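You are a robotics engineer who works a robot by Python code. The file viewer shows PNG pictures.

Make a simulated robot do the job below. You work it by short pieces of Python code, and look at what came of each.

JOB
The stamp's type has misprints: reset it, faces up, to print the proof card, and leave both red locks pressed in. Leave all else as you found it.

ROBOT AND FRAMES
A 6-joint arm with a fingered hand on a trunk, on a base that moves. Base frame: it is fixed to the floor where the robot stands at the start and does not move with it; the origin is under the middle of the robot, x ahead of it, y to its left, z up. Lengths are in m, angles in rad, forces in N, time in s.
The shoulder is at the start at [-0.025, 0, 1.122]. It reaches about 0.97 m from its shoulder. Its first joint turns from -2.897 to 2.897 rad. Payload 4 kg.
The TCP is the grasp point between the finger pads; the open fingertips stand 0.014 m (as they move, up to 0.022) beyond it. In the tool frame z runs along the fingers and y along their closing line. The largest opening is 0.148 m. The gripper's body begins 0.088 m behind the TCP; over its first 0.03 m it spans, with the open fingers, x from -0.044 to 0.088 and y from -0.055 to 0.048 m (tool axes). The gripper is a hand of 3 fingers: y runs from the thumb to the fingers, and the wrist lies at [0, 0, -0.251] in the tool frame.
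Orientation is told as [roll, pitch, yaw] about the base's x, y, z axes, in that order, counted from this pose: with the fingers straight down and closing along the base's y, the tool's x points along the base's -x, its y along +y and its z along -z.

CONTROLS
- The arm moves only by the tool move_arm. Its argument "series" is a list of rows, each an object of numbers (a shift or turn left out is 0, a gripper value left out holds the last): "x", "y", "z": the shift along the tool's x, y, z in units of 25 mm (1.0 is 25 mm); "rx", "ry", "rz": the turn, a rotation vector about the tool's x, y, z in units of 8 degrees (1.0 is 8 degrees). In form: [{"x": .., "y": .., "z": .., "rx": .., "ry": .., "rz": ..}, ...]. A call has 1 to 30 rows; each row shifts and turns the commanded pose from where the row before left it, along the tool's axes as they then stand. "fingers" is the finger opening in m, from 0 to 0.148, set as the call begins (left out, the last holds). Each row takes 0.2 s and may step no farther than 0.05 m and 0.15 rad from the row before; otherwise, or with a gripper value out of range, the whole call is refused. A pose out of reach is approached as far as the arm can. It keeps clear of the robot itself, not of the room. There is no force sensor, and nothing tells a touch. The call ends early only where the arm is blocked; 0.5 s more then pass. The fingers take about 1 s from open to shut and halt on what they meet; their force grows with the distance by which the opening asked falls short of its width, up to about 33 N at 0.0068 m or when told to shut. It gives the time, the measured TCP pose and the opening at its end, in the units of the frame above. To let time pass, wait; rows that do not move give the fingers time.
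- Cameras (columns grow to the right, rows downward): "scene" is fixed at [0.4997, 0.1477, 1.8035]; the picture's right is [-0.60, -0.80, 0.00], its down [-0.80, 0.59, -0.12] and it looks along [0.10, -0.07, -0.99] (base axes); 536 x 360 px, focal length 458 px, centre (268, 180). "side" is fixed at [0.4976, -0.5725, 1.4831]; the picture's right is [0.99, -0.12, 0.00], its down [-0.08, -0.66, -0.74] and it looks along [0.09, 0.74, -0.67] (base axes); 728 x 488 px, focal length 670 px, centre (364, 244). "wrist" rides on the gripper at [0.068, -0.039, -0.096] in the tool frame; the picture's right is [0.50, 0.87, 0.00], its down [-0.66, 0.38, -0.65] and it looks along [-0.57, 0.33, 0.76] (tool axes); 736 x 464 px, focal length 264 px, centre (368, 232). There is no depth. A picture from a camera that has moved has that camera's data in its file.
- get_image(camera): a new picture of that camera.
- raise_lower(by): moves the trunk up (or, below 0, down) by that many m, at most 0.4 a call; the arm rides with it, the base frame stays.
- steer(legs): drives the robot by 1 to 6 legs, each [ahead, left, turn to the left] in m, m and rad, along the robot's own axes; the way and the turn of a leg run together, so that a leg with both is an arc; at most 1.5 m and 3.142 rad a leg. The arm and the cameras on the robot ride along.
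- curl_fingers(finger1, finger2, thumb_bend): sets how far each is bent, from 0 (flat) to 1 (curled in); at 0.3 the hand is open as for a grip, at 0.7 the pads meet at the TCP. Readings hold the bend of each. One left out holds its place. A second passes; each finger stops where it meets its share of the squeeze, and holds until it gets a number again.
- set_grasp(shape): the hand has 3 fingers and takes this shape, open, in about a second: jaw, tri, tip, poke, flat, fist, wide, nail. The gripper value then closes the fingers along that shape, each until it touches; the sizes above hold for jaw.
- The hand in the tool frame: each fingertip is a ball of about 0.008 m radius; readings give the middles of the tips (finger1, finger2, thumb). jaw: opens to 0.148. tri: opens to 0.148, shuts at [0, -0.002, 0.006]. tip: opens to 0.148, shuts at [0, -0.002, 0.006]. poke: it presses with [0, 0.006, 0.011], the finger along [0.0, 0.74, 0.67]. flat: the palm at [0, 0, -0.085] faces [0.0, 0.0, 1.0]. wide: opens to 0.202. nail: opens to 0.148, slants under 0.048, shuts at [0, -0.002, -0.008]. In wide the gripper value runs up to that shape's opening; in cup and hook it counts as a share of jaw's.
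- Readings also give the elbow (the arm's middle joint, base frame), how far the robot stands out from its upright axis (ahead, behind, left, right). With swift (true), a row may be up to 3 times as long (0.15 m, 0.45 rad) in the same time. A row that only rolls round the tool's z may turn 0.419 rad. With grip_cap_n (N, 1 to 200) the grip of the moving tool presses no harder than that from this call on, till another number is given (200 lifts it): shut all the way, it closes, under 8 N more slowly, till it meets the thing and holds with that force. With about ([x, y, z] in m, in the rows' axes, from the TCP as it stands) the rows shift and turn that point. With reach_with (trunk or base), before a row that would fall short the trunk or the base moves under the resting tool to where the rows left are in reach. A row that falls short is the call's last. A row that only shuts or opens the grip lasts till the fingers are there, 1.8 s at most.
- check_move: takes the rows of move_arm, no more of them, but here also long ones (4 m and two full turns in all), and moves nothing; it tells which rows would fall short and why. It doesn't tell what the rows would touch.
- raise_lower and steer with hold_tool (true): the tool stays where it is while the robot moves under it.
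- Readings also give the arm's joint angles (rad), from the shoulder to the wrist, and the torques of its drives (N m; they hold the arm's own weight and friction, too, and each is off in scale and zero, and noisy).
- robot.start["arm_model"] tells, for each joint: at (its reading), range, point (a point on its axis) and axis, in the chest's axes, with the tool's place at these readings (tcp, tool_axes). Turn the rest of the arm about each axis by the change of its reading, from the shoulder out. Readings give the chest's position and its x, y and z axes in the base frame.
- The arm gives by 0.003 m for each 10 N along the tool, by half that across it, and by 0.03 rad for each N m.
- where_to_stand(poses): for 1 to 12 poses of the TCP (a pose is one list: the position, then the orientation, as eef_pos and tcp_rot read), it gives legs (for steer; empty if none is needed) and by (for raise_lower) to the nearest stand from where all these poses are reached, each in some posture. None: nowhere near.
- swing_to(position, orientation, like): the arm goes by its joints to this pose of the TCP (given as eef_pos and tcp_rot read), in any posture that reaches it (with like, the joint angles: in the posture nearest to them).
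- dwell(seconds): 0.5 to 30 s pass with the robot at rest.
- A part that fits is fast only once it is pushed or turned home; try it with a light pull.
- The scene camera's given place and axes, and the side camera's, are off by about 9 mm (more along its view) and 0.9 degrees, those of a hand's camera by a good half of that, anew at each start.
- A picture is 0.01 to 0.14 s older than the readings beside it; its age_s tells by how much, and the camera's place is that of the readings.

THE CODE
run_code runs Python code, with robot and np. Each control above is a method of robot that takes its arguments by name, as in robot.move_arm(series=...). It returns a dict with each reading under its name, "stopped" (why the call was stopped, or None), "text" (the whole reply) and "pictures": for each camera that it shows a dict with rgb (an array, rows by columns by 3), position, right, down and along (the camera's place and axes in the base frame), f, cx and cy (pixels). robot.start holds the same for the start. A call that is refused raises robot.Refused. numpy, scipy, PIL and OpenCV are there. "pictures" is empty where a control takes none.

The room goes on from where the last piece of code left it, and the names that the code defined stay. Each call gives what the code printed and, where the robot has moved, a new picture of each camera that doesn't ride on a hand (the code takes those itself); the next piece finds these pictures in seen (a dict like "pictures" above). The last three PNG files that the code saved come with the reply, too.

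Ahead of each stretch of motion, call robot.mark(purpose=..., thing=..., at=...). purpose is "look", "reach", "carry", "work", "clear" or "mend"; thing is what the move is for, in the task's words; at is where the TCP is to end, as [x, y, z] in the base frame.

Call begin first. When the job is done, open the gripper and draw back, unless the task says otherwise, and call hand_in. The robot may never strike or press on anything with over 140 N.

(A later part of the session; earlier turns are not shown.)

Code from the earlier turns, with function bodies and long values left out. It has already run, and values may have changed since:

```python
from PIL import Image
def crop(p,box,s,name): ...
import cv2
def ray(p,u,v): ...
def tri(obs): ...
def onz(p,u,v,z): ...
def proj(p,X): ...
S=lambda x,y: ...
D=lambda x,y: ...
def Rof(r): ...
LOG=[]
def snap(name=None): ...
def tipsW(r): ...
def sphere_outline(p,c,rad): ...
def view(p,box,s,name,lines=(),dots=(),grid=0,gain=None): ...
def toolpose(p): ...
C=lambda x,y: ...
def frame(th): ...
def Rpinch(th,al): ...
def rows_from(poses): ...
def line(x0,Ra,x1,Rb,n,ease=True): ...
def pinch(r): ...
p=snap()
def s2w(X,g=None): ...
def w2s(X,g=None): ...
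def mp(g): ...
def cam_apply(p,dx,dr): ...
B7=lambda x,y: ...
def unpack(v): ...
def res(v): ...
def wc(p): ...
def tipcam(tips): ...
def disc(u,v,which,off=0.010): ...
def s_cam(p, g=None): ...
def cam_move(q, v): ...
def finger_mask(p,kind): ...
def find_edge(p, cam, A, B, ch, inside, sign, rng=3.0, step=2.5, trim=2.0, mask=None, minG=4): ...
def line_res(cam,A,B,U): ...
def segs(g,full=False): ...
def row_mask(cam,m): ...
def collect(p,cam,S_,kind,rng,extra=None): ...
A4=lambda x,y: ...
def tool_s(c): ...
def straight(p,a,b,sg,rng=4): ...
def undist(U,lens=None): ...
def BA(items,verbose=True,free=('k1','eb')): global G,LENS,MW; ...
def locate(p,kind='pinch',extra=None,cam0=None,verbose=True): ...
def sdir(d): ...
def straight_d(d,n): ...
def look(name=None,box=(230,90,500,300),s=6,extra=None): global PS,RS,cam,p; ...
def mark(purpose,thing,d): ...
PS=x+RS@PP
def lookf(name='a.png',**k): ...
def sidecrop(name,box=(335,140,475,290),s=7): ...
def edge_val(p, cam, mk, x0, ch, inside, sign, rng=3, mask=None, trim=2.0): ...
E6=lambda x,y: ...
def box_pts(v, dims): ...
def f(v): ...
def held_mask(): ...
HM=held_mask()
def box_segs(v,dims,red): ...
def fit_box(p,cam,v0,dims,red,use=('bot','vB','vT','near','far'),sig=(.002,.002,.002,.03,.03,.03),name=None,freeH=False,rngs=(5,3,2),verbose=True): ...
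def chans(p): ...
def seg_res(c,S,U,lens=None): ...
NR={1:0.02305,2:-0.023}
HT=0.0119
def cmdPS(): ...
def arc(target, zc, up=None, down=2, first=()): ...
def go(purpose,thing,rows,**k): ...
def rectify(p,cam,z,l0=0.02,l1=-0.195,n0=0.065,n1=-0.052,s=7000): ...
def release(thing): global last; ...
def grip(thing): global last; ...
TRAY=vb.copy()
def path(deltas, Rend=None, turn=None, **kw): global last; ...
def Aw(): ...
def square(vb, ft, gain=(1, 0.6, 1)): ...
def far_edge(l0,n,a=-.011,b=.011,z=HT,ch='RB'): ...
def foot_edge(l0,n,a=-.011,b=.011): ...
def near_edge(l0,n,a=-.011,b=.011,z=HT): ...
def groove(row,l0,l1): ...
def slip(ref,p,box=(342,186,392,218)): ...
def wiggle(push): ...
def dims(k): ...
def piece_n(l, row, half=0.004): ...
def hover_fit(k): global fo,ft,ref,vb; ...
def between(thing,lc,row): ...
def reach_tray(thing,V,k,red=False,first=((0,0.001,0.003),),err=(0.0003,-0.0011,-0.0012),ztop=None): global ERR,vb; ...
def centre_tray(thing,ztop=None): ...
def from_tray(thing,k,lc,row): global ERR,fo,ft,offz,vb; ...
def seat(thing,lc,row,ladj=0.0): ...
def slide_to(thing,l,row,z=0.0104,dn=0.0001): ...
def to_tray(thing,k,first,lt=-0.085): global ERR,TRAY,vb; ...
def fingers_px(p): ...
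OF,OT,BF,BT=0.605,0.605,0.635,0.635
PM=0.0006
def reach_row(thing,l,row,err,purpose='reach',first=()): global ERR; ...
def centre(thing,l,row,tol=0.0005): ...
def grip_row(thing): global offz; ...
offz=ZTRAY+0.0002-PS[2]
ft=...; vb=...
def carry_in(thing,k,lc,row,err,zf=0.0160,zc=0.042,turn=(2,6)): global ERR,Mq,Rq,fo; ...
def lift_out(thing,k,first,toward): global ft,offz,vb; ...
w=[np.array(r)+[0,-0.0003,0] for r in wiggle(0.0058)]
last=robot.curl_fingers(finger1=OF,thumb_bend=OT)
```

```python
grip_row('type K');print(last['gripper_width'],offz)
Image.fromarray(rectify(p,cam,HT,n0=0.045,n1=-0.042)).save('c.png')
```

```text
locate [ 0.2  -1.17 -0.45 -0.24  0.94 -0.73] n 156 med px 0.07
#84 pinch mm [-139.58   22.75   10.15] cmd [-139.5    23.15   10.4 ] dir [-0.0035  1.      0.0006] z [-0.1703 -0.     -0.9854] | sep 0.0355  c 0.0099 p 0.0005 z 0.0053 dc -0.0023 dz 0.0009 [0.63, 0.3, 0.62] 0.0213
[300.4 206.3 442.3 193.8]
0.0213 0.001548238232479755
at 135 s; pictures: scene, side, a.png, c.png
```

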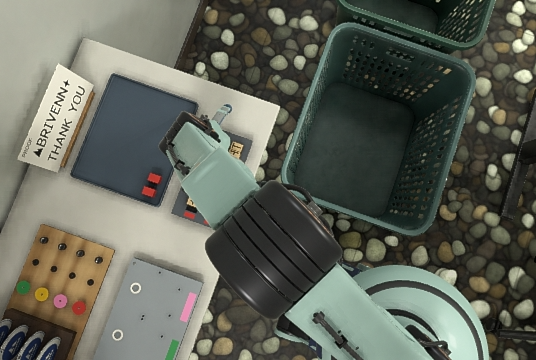

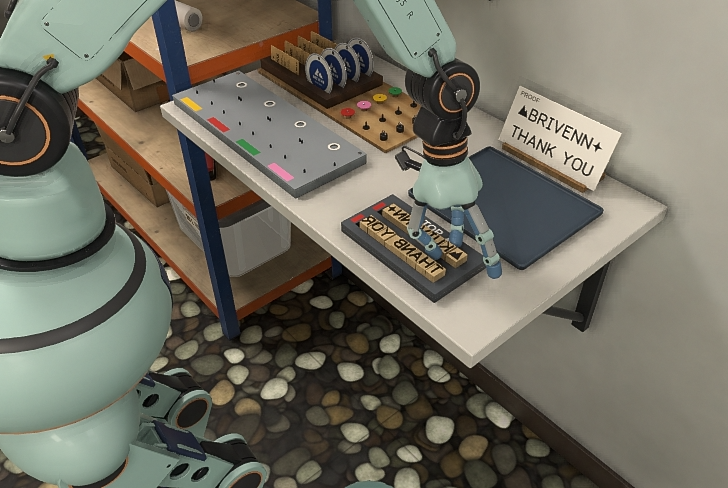

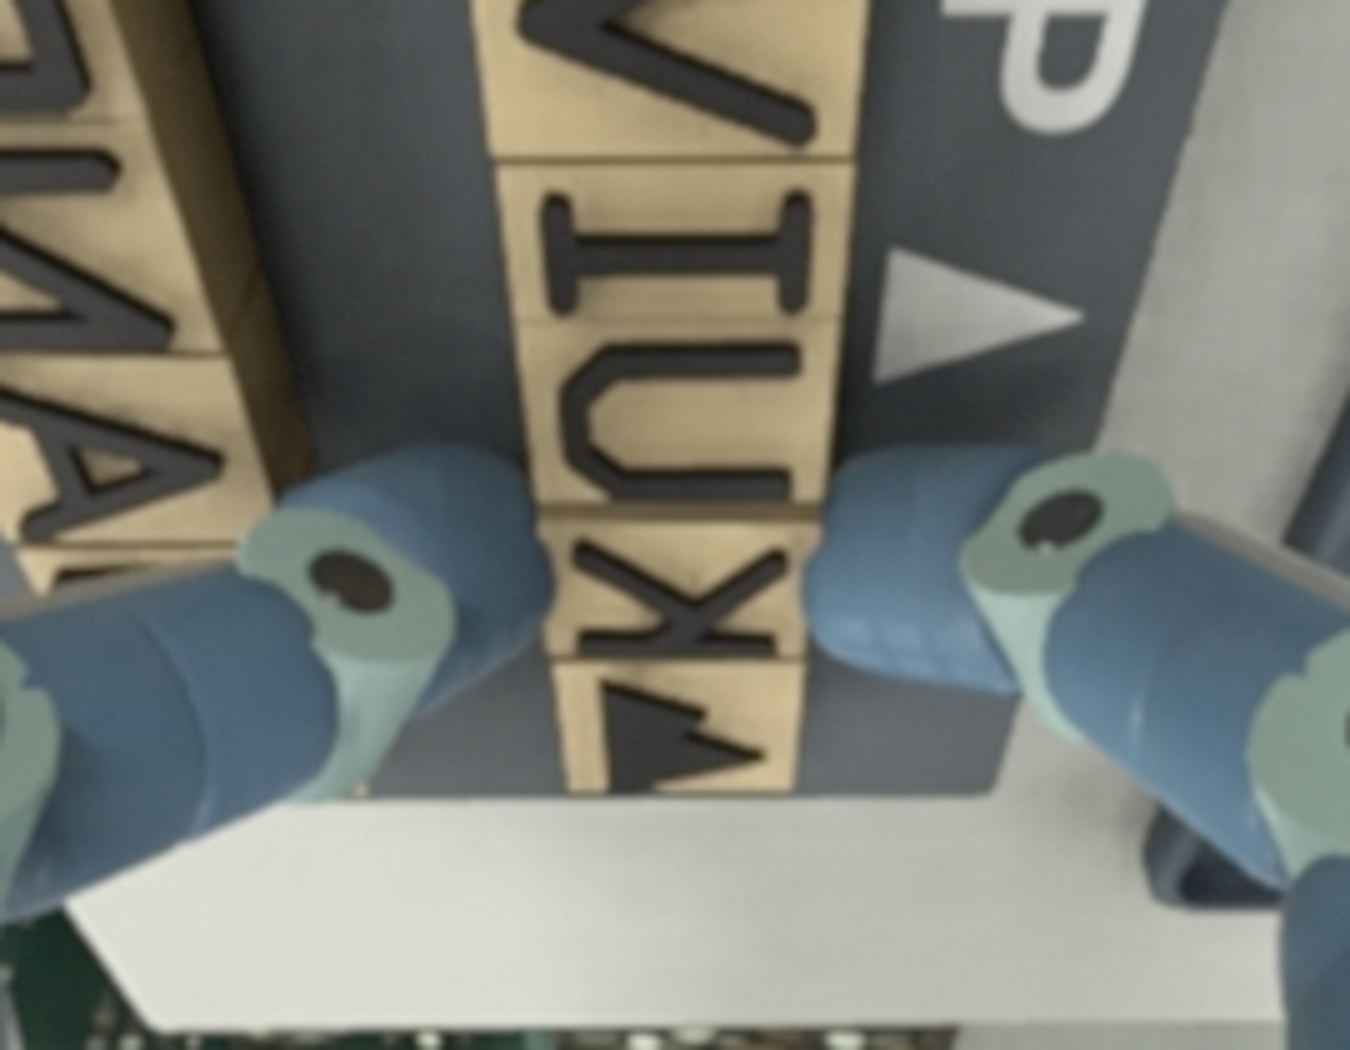

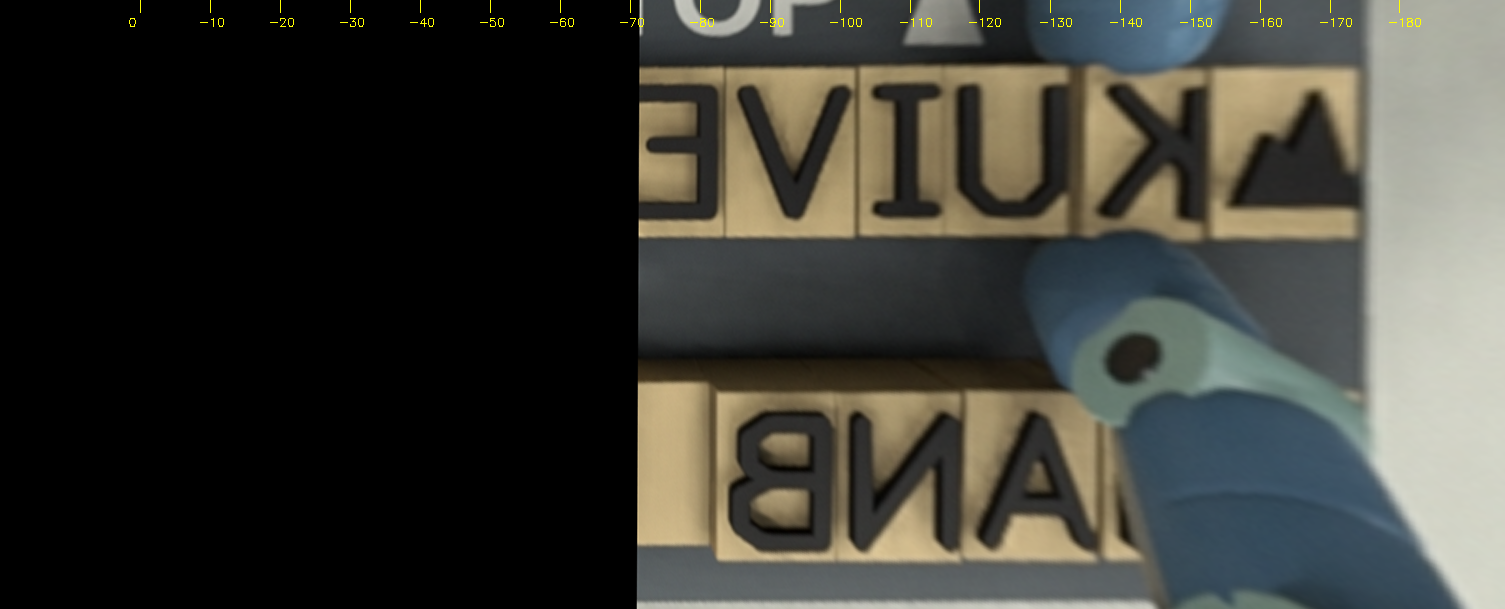

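```python
lift_out('type K','K',[(0.0005,0,0.002),(0.0007,0,0.006)],(0.012,0.026,0))
```

```text
locate [-0.17 -0.02 -1.74 -0.79  1.86 -3.45] n 123 med px 0.08
#85 pinch mm [-125.7    47.98   40.42] cmd [-126.8    49.15   41.4 ] dir [-0.001   1.     -0.0013] z [-0.1734 -0.0014 -0.9849] | sep 0.0355  c 0.0099 p 0.0005 z 0.0053 dc -0.0023 dz 0.0009 [0.64, 0.3, 0.62] 0.0214
box top [-129.26   47.98   42.83] rot deg [-0.58  0.14  4.3 ] H 21.00 foot [-129.3    47.76   21.83] bot:0.01/0.09(30) vB:-0.12/0.25(7) vT:-0.07/0.05(11) near:-0.02/0.25(23)
off [-3.559  -0.005   2.4091] 0.001548238232479755 0.0214
at 137 s; pictures: scene, side, b.png, c.png
```

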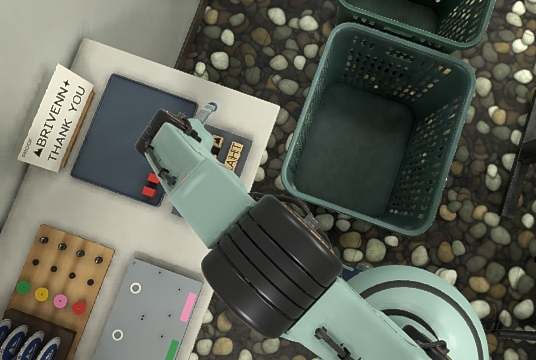

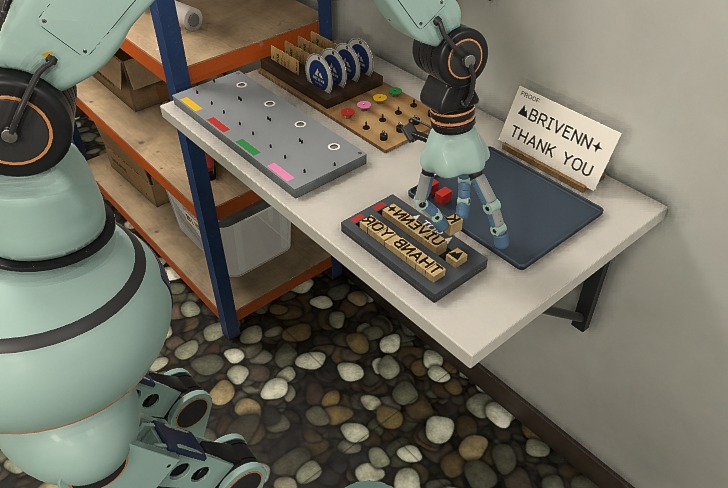

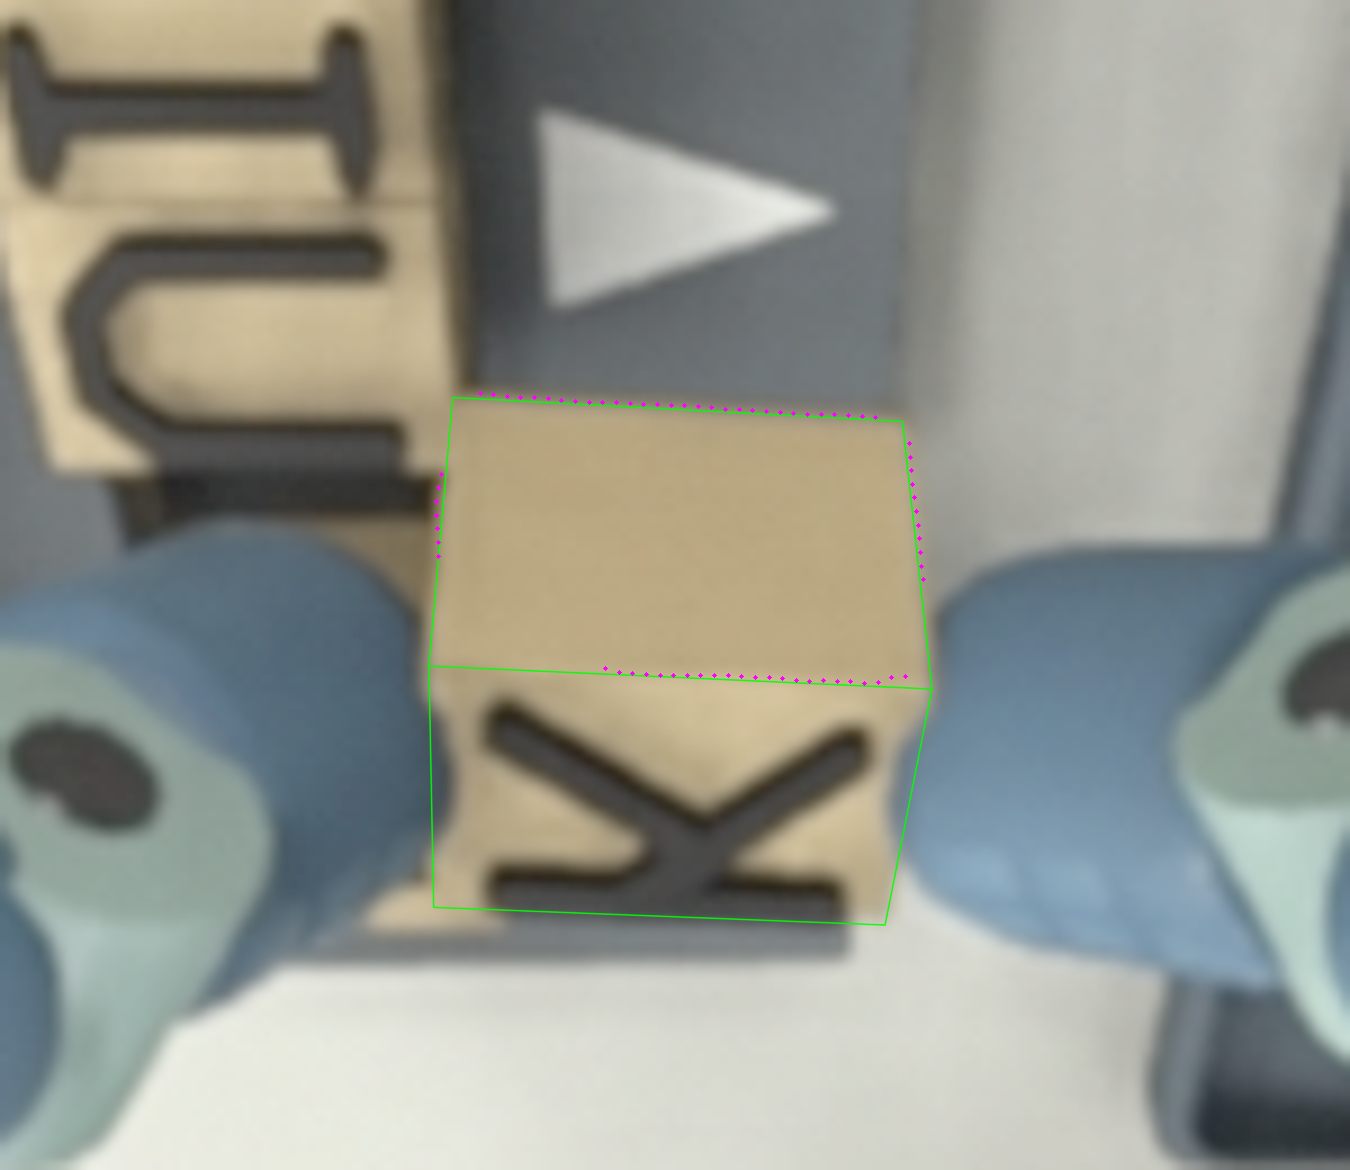

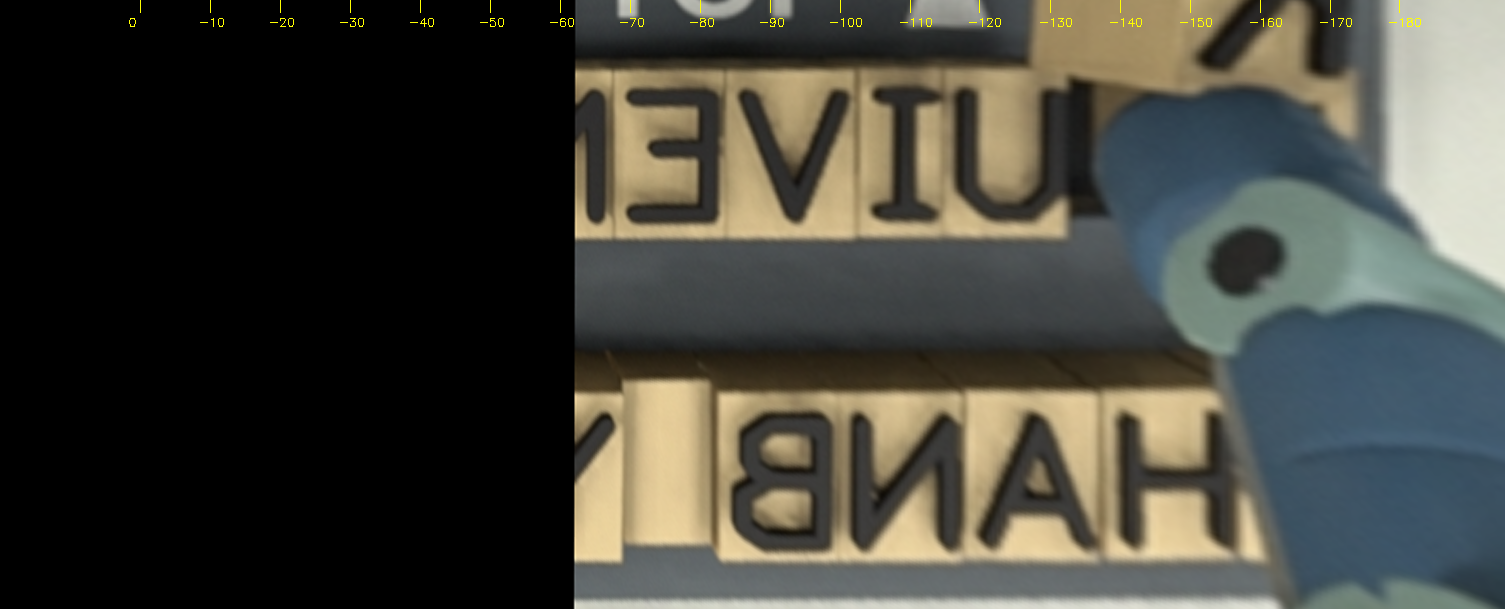

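```python
offz=0.0020
to_tray('type K','K',())
TRAYK=TRAY.copy();print(TRAYK)
```

```text
locate [-2.61 -0.16  0.29 -0.57  1.69  2.97] n 71 med px 0.13
#86 pinch mm [-83.41 122.23   5.96] cmd [-82.6 123.    7.1] dir [-0.0083  1.      0.    ] z [-0.1724 -0.0014 -0.985 ] | sep 0.0355  c 0.0099 p 0.0005 z 0.0053 dc -0.0023 dz 0.0009 [0.64, 0.3, 0.62] 0.0214
act-cmd [-0.8109 -0.7654 -1.1352]
box top [-86.76 122.29   8.69] rot deg [-0.2  -0.06  4.54] H 21.00 foot [-86.73 122.22 -12.31] bot:0.00/0.08(30) vB:-0.01/0.05(11) vT:-0.05/0.09(11) near:0.04/0.25(34) far:0.06/0.29(20)
off [-3.346   0.0604  2.7269] 0.002
locate [-2.65 -0.05  0.21 -0.99  1.55  2.9 ] n 71 med px 0.13
#87 pinch mm [-83.45 122.24   6.17] cmd [-82.6 123.    7.1] dir [-0.0083  1.      0.0004] z [-0.1721 -0.001  -0.9851] | sep 0.0479  c 0.0134 p 0.0016 z 0.0058 dc 0.0009 dz 0.0012 [0.6, 0.3, 0.59] 0.0316
box top [-85.2  122.22   8.52] rot deg [0.03 0.05 3.71] H 21.00 foot [-85.21 122.23 -12.47] bot:0.02/0.07(30) vB:0.12/0.05(11) vT:0.03/0.09(11) near:-0.03/0.15(34) far:0.05/0.26(29) tB:-0.23/0.04(15) tT:-0.13/0.06(15)
[-0.0852  0.1222  0.0085  0.0006  0.0009  0.0647]
at 139 s; pictures: scene, side, b.png
```

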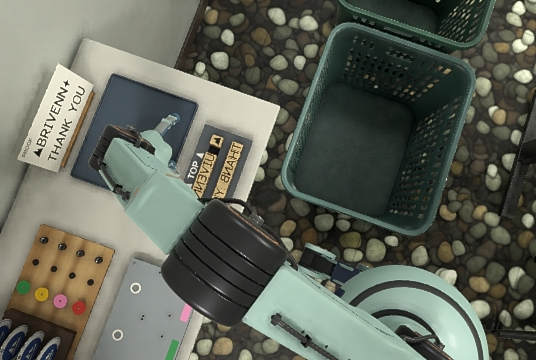

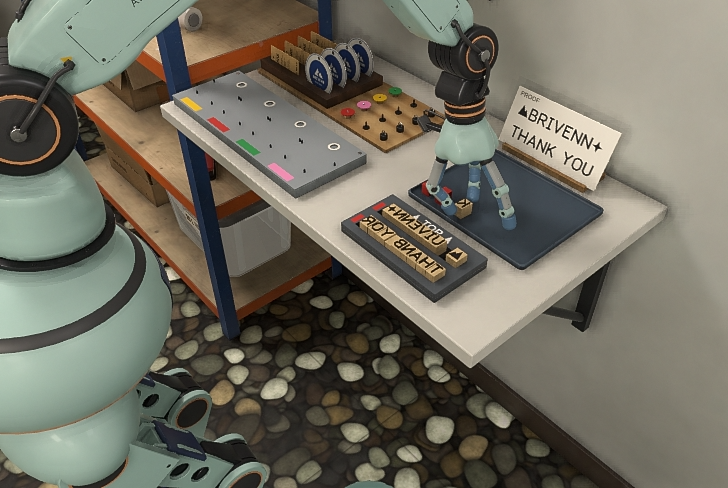

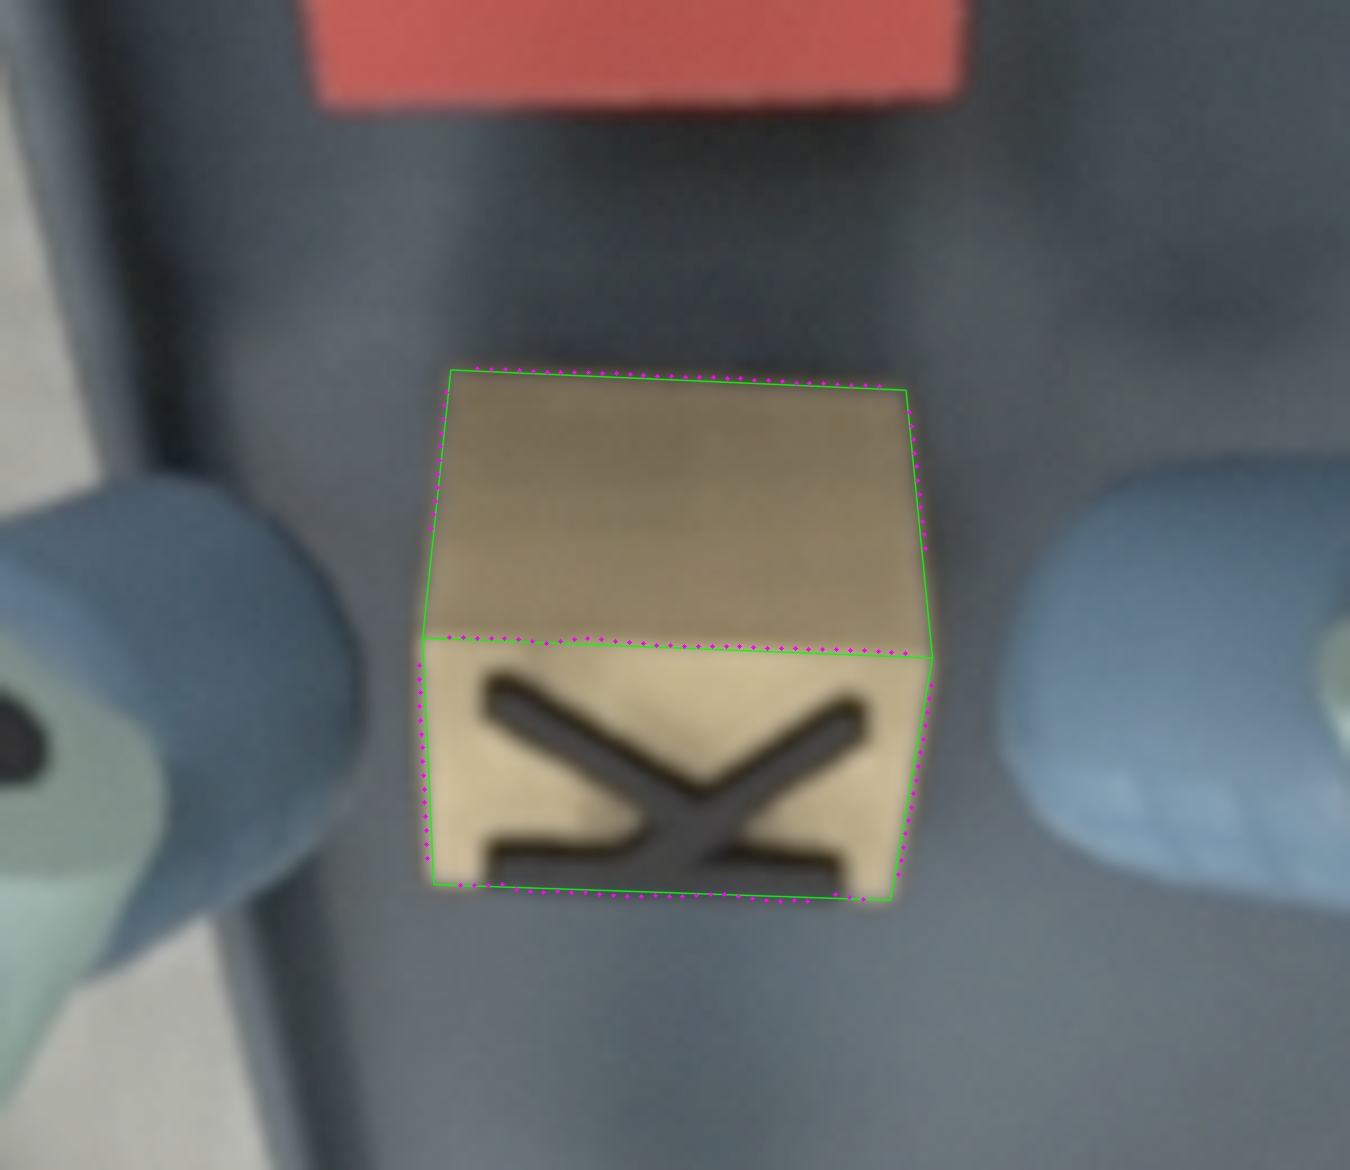

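```python
reach_row('type B',-0.09085,2,[0.0007,-0.0011,-0.0004],first=((0,0,0.003),))
print(piece_n(-0.09085,2),last['gripper_width'])
```

```text
locate [ 0.38 -0.77  0.7   1.05  0.23 -0.58] n 169 med px 0.06
#88 pinch mm [-89.84 -24.04  10.  ] cmd [-90.15 -22.7   11.  ] dir [-0.0009  1.     -0.0004] z [-0.1739 -0.0006 -0.9848] | sep 0.0454  c 0.0137 p 0.0004 z 0.0057 dc 0.0014 dz 0.0009 [0.6, 0.3, 0.59] 0.0303
act-cmd [ 0.3082 -1.3424 -1.0013] off [-1.0082  1.0424  1.9013] [287.6 201.3 454.7 186.9]
piece n (np.float64(-35.14), 8) (np.float64(-10.93), 8)
-0.023035 0.0303
at 142 s; pictures: scene, side, a.png, c.png
```

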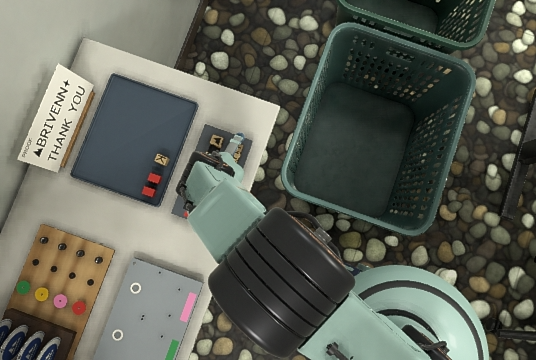

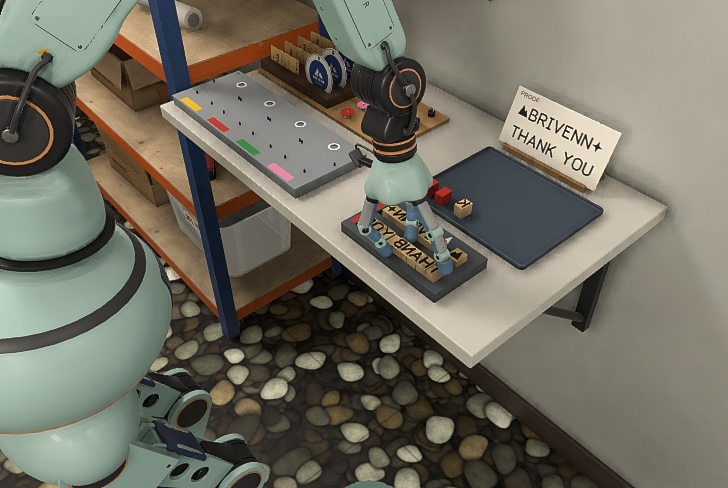

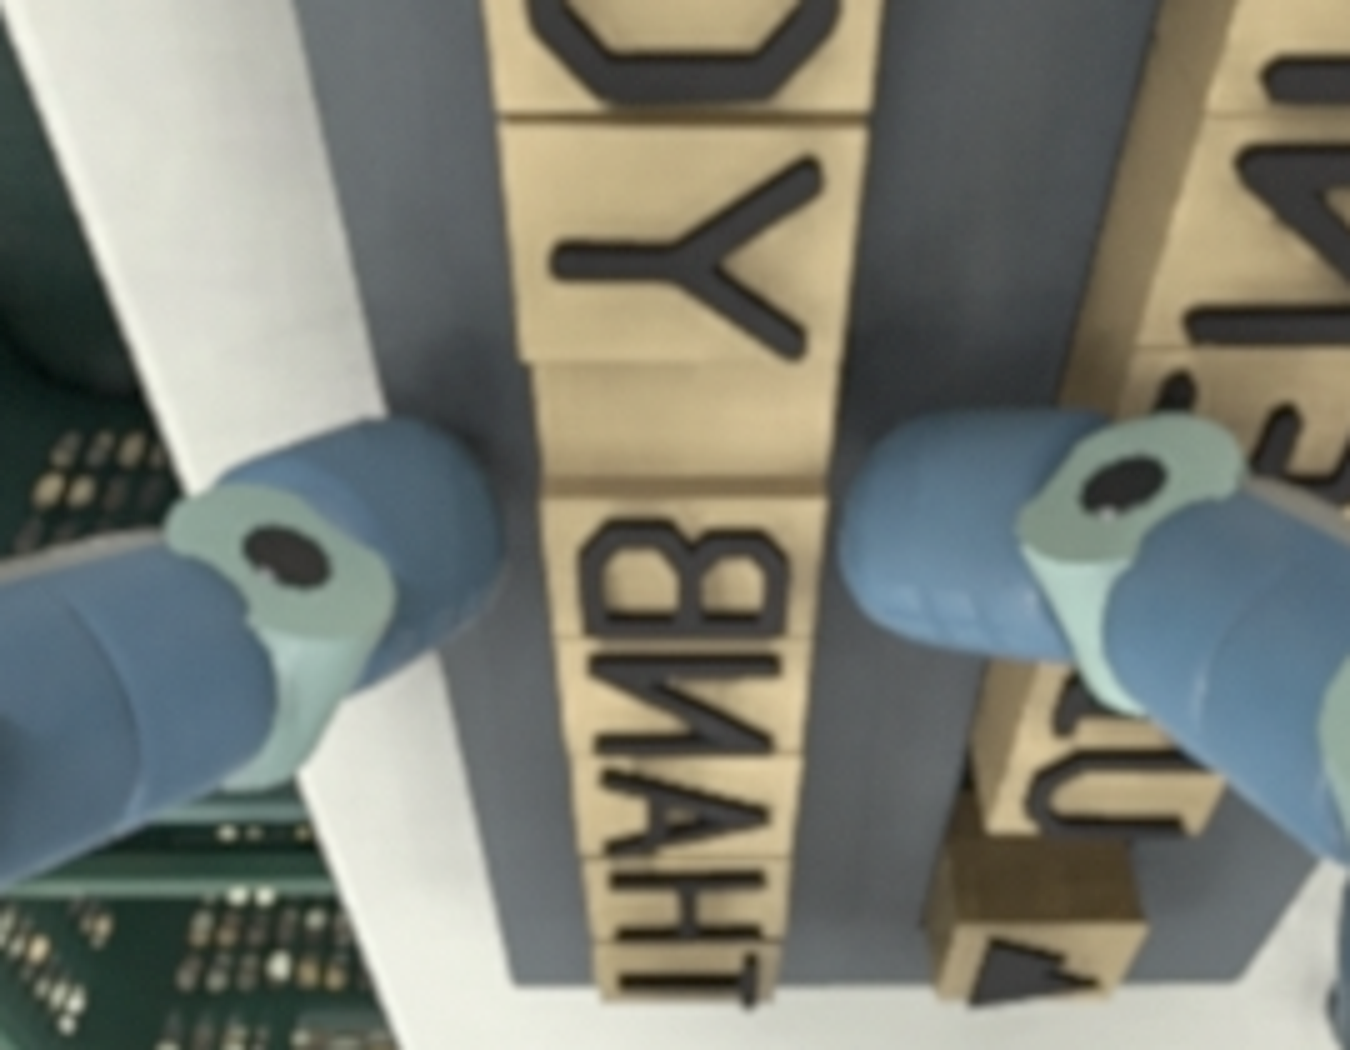

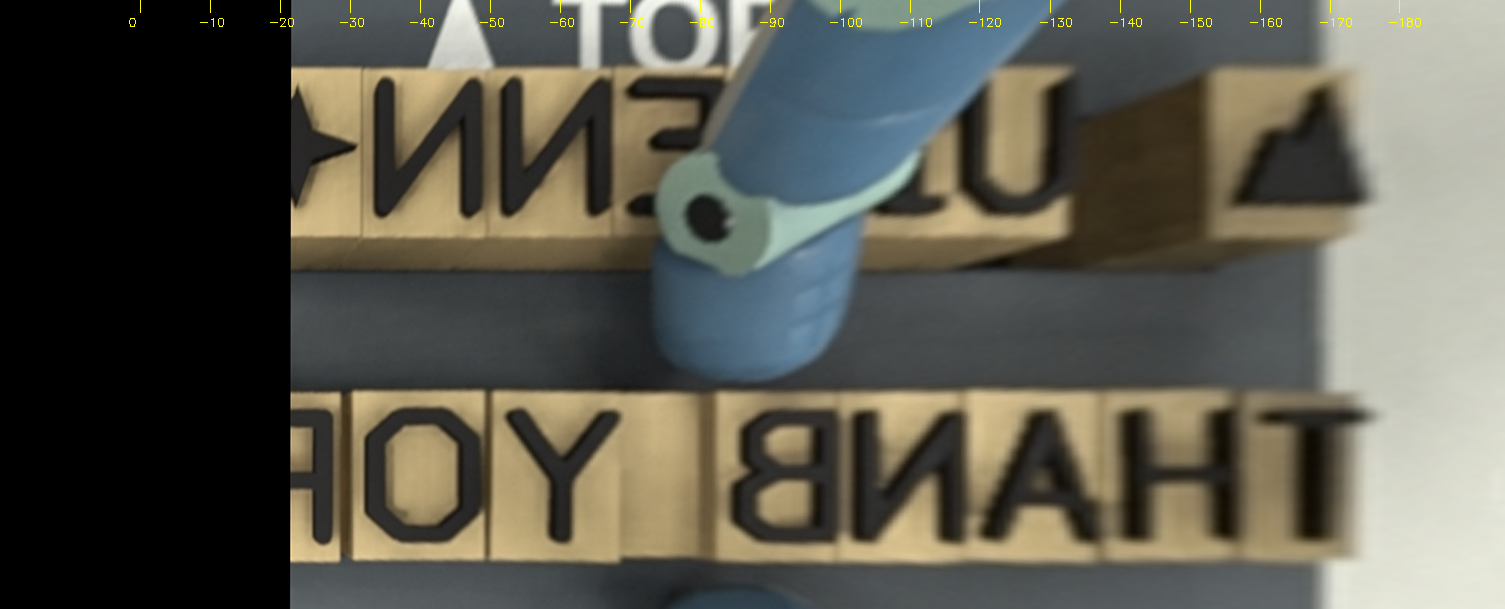

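```python
go('reach','type B',[np.array([0.0,0.0006,-0.0002])])
look(extra=HM);print((PS-cmdPS())*1000)
if abs(PS[1]+0.0235)<0.00055:
    grip_row('type B');print(last['gripper_width'],offz)
    Image.fromarray(rectify(p,cam,HT,n0=0.045,n1=-0.042)).save('c.png')
```

```text
locate [ 0.02 -0.56  0.25  0.72 -0.09  0.5 ] n 167 med px 0.04
#89 pinch mm [-89.39 -23.52  10.32] cmd [-90.15 -22.1   10.8 ] dir [-0.0006  1.     -0.0004] z [-0.1735 -0.0005 -0.9848] | sep 0.0444  c 0.0129 p -0.0001 z 0.0060 dc -0.0001 dz 0.0015 [0.6, 0.3, 0.59] 0.0299
[ 0.7592 -1.4246 -0.4792]
locate [ 0.61  0.15  0.76 -0.96 -1.02 -0.62] n 166 med px 0.05
#90 pinch mm [-89.51 -23.72   9.85] cmd [-90.15 -22.1   10.8 ] dir [-0.0014  1.     -0.0033] z [-0.1737 -0.0035 -0.9848] | sep 0.0372  c 0.0119 p 0.0014 z 0.0046 dc 0.0040 dz -0.0010 [0.62, 0.3, 0.63] 0.0218
[303.2 208.  451.  185. ]
Traceback (most recent call last):
  File "code91", line 4, in <module>
    grip_row('type B');print(last['gripper_width'],offz)
    ~~~~~~~~^^^^^^^^^^
  File "code62", line 6, in grip_row
    assert 0.019<last['gripper_width']<0.0228 and f[0]>299.5 and f[2]<445,'doubtful grip'
           ^^^^^^^^^^^^^^^^^^^^^^^^^^^^^^^^^^^^^^^^^^^^^^^^^^^^^^^^^^^^^^
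AssertionError: doubtful grip
at 144 s; pictures: scene, side, a.png
```

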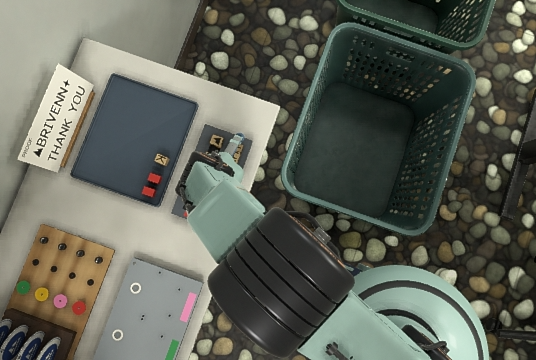

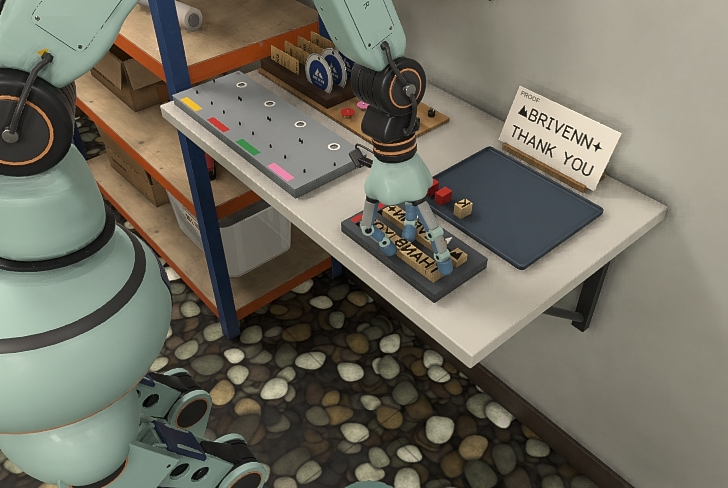

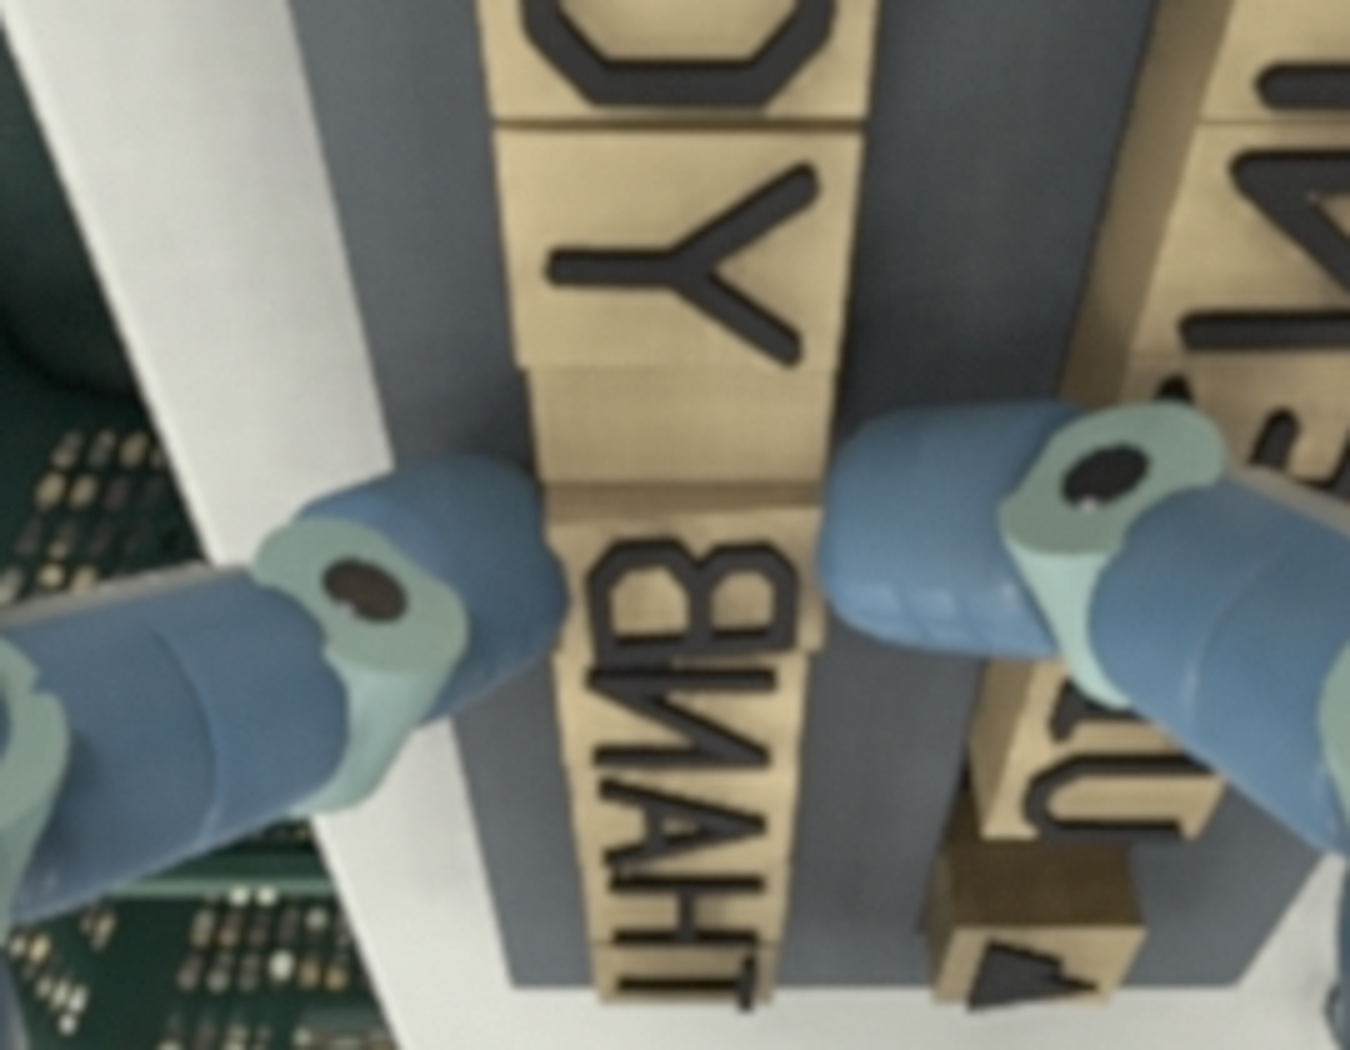

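```python
sidecrop('b.png',box=(350,190,460,290),s=10)
Image.fromarray(rectify(p,cam,HT,n0=0.045,n1=-0.042)).save('c.png')
for i in (38,41,42,44,45,57,58,60,61,66,67,80,81,83,84,88,89,90):
    r=LOG[i]['r'];print(i,fingers_px(LOG[i]['pic']),r['bend'],r['gripper_width'],np.round(np.array(r['tips'])*1000,1).tolist() if 'tips' in r else '')
print(last['text'])
```

```text
38 [302.6 207.  443.  193.3] [0.63, 0.3, 0.63] 0.0214 
41 [286.5 200.7 451.5 188.7] [0.61, 0.3, 0.59] 0.0302 
42 [295.3 203.9 443.8 191.6] [0.62, 0.3, 0.61] 0.0244 
44 [287.8 201.1 449.5 189.1] [0.61, 0.3, 0.6] 0.0291 
45 [304.5 205.9 442.2 193.7] [0.63, 0.3, 0.64] 0.0212 
57 [288.2 200.9 449.5 189.2] [0.62, 0.3, 0.6] 0.0287 
58 [304.1 207.1 449.5 189.9] [0.63, 0.3, 0.63] 0.0217 
60 [290.3 201.2 455.1 186.9] [0.6, 0.3, 0.61] 0.0306 
61 [300.5 206.6 442.7 192.9] [0.63, 0.3, 0.62] 0.0215 
66 [288.9 200.9 455.8 186.4] [0.6, 0.3, 0.6] 0.0313 
67 [302.1 206.7 443.1 192.8] [0.63, 0.3, 0.63] 0.0214 
80 [288.4 201.  455.9 186.6] [0.6, 0.3, 0.6] 0.0306 
81 [302.8 206.8 442.6 192.7] [0.63, 0.3, 0.63] 0.0214 
83 [288.  200.7 455.9 186.3] [0.6, 0.3, 0.6] 0.0312 
84 [300.4 206.3 442.3 193.8] [0.63, 0.3, 0.62] 0.0213 
88 [287.6 201.3 454.7 186.9] [0.6, 0.3, 0.59] 0.0303 
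89 [287.6 201.3 452.3 187.5] [0.6, 0.3, 0.59] 0.0299 
90 [303.2 208.  451.  185. ] [0.62, 0.3, 0.63] 0.0218 
time_s: 144.0
eef_pos: [0.6459, 0.1484, 0.8373]
tcp_rot: [0.084, -0.153, -1.516]
gripper_width: 0.0218
shape: fingers
bend: [0.62, 0.3, 0.63]
fingertips: [[0.022, 0.0104, 0.0041], [-0.0717, 0.0404, 0.0058], [0.0, -0.0198, 0.0051]]
joint angles: [0.403, 0.555, 0.0, 2.073, -0.333, 0.337, 0.428]
joint torques: [1.09, -16.97, -0.51, -4.27, -0.18, -0.62, 0.05]
elbow: [0.4573, 0.1721, 1.3872]
trunk travel left (down, up): [-0.272, 0.045]
robot x, y, heading: [0.2161, 0.1246, 0.571]
stands out: [0.432, 0.28, 0.364, 0.305]
chest position: [0.1715, 0.0953, 1.1262]
chest axes: [[0.8314, 0.5389, -0.1353], [-0.5439, 0.8392, 0.0], [0.1136, 0.0736, 0.9908]]
at 144 s; pictures: b.png, c.png
```

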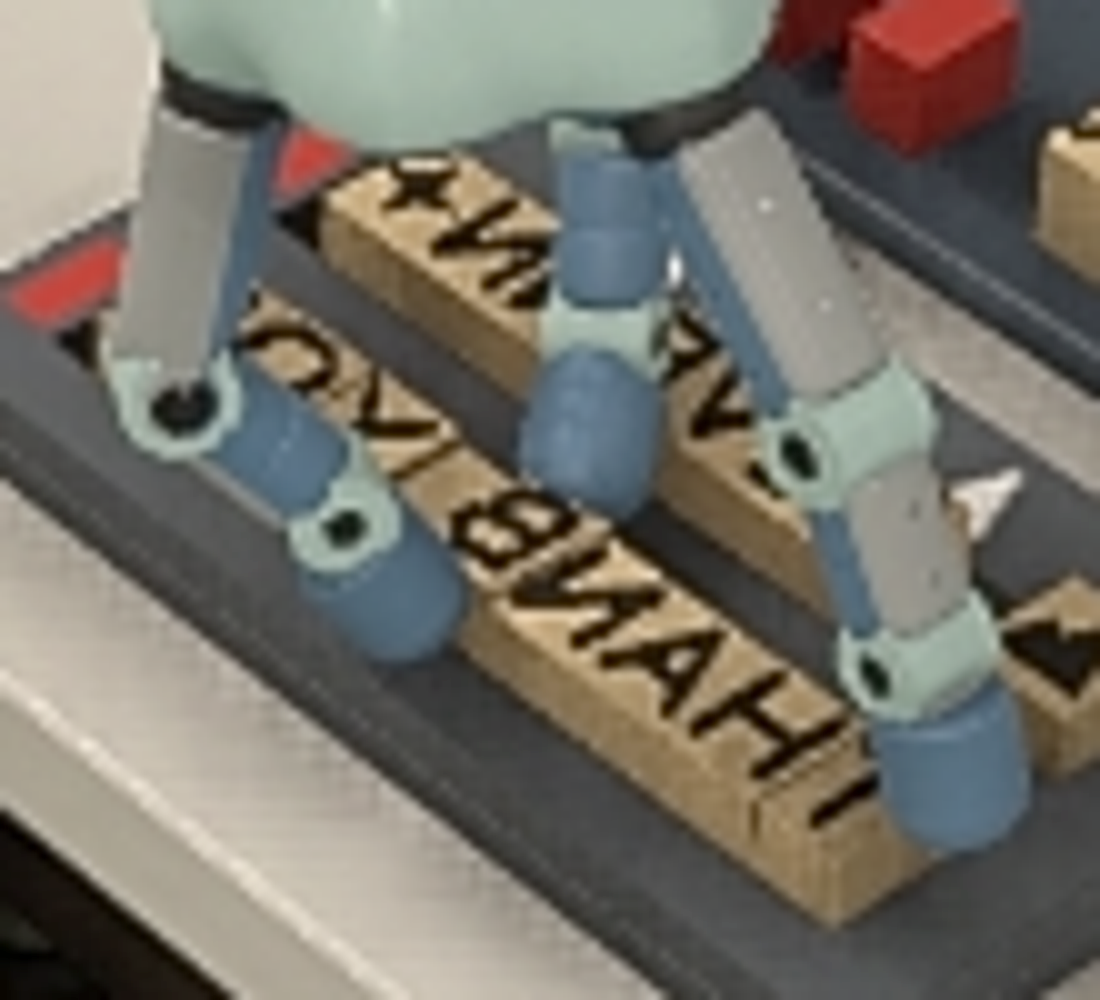

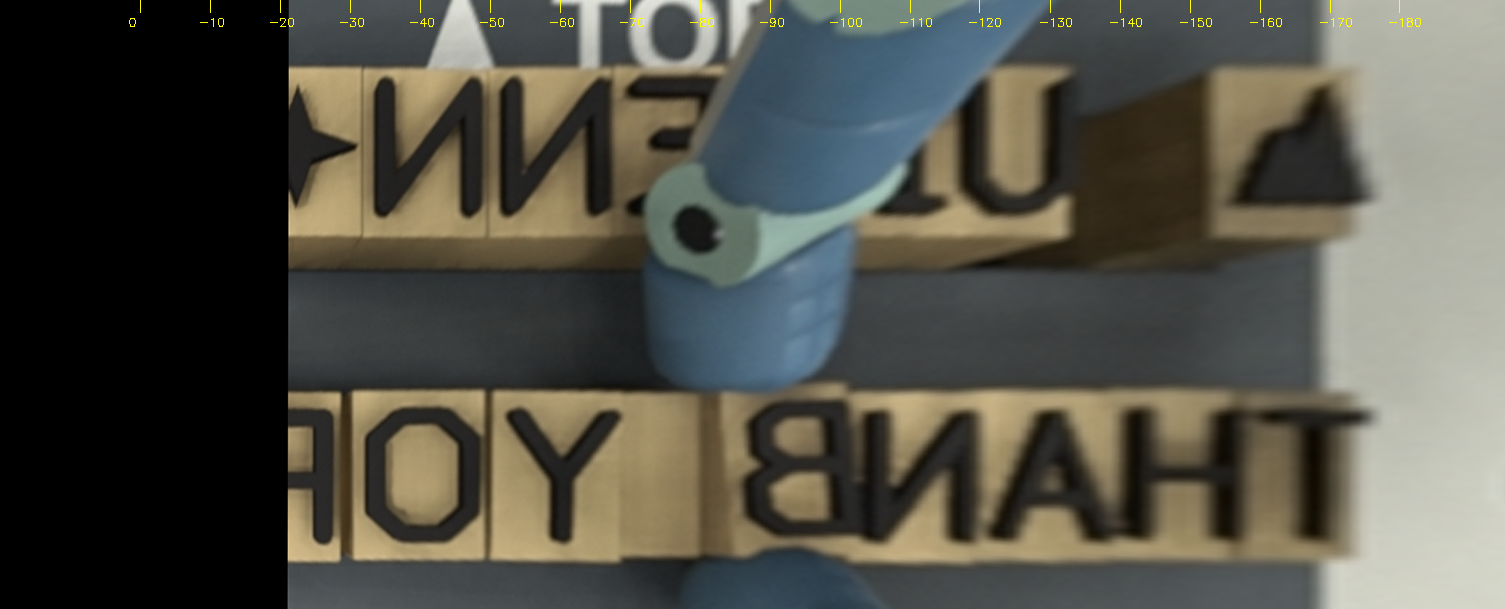

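```python
mark('mend','type B',np.zeros(3));last=robot.curl_fingers(finger1=BF)
look(extra=HM);print(fingers_px(p),last['gripper_width'],last['fingertips'])
view(p,(230,90,500,300),5,'a.png',gain=0.8)
Image.fromarray(rectify(p,cam,HT,n0=0.045,n1=-0.042)).save('c.png')
```

```text
locate [ 0.56  0.27  0.77 -0.99 -0.98 -0.51] n 166 med px 0.05
#91 pinch mm [-89.53 -23.84   9.84] cmd [-90.15 -22.1   10.8 ] dir [-0.002   1.     -0.0031] z [-0.1735 -0.0034 -0.9848] | sep 0.0346  c 0.0175 p 0.0018 z 0.0030 dc 0.0175 dz 0.0020 [0.58, 0.3, 0.62] 0.0243
[301.8 210.2   nan   nan] 0.0243 [[0.0323, 0.0034, 0.004], [-0.0717, 0.0404, 0.0058], [-0.0002, -0.0178, 0.002]]
at 145 s; pictures: scene, side, a.png, c.png
```

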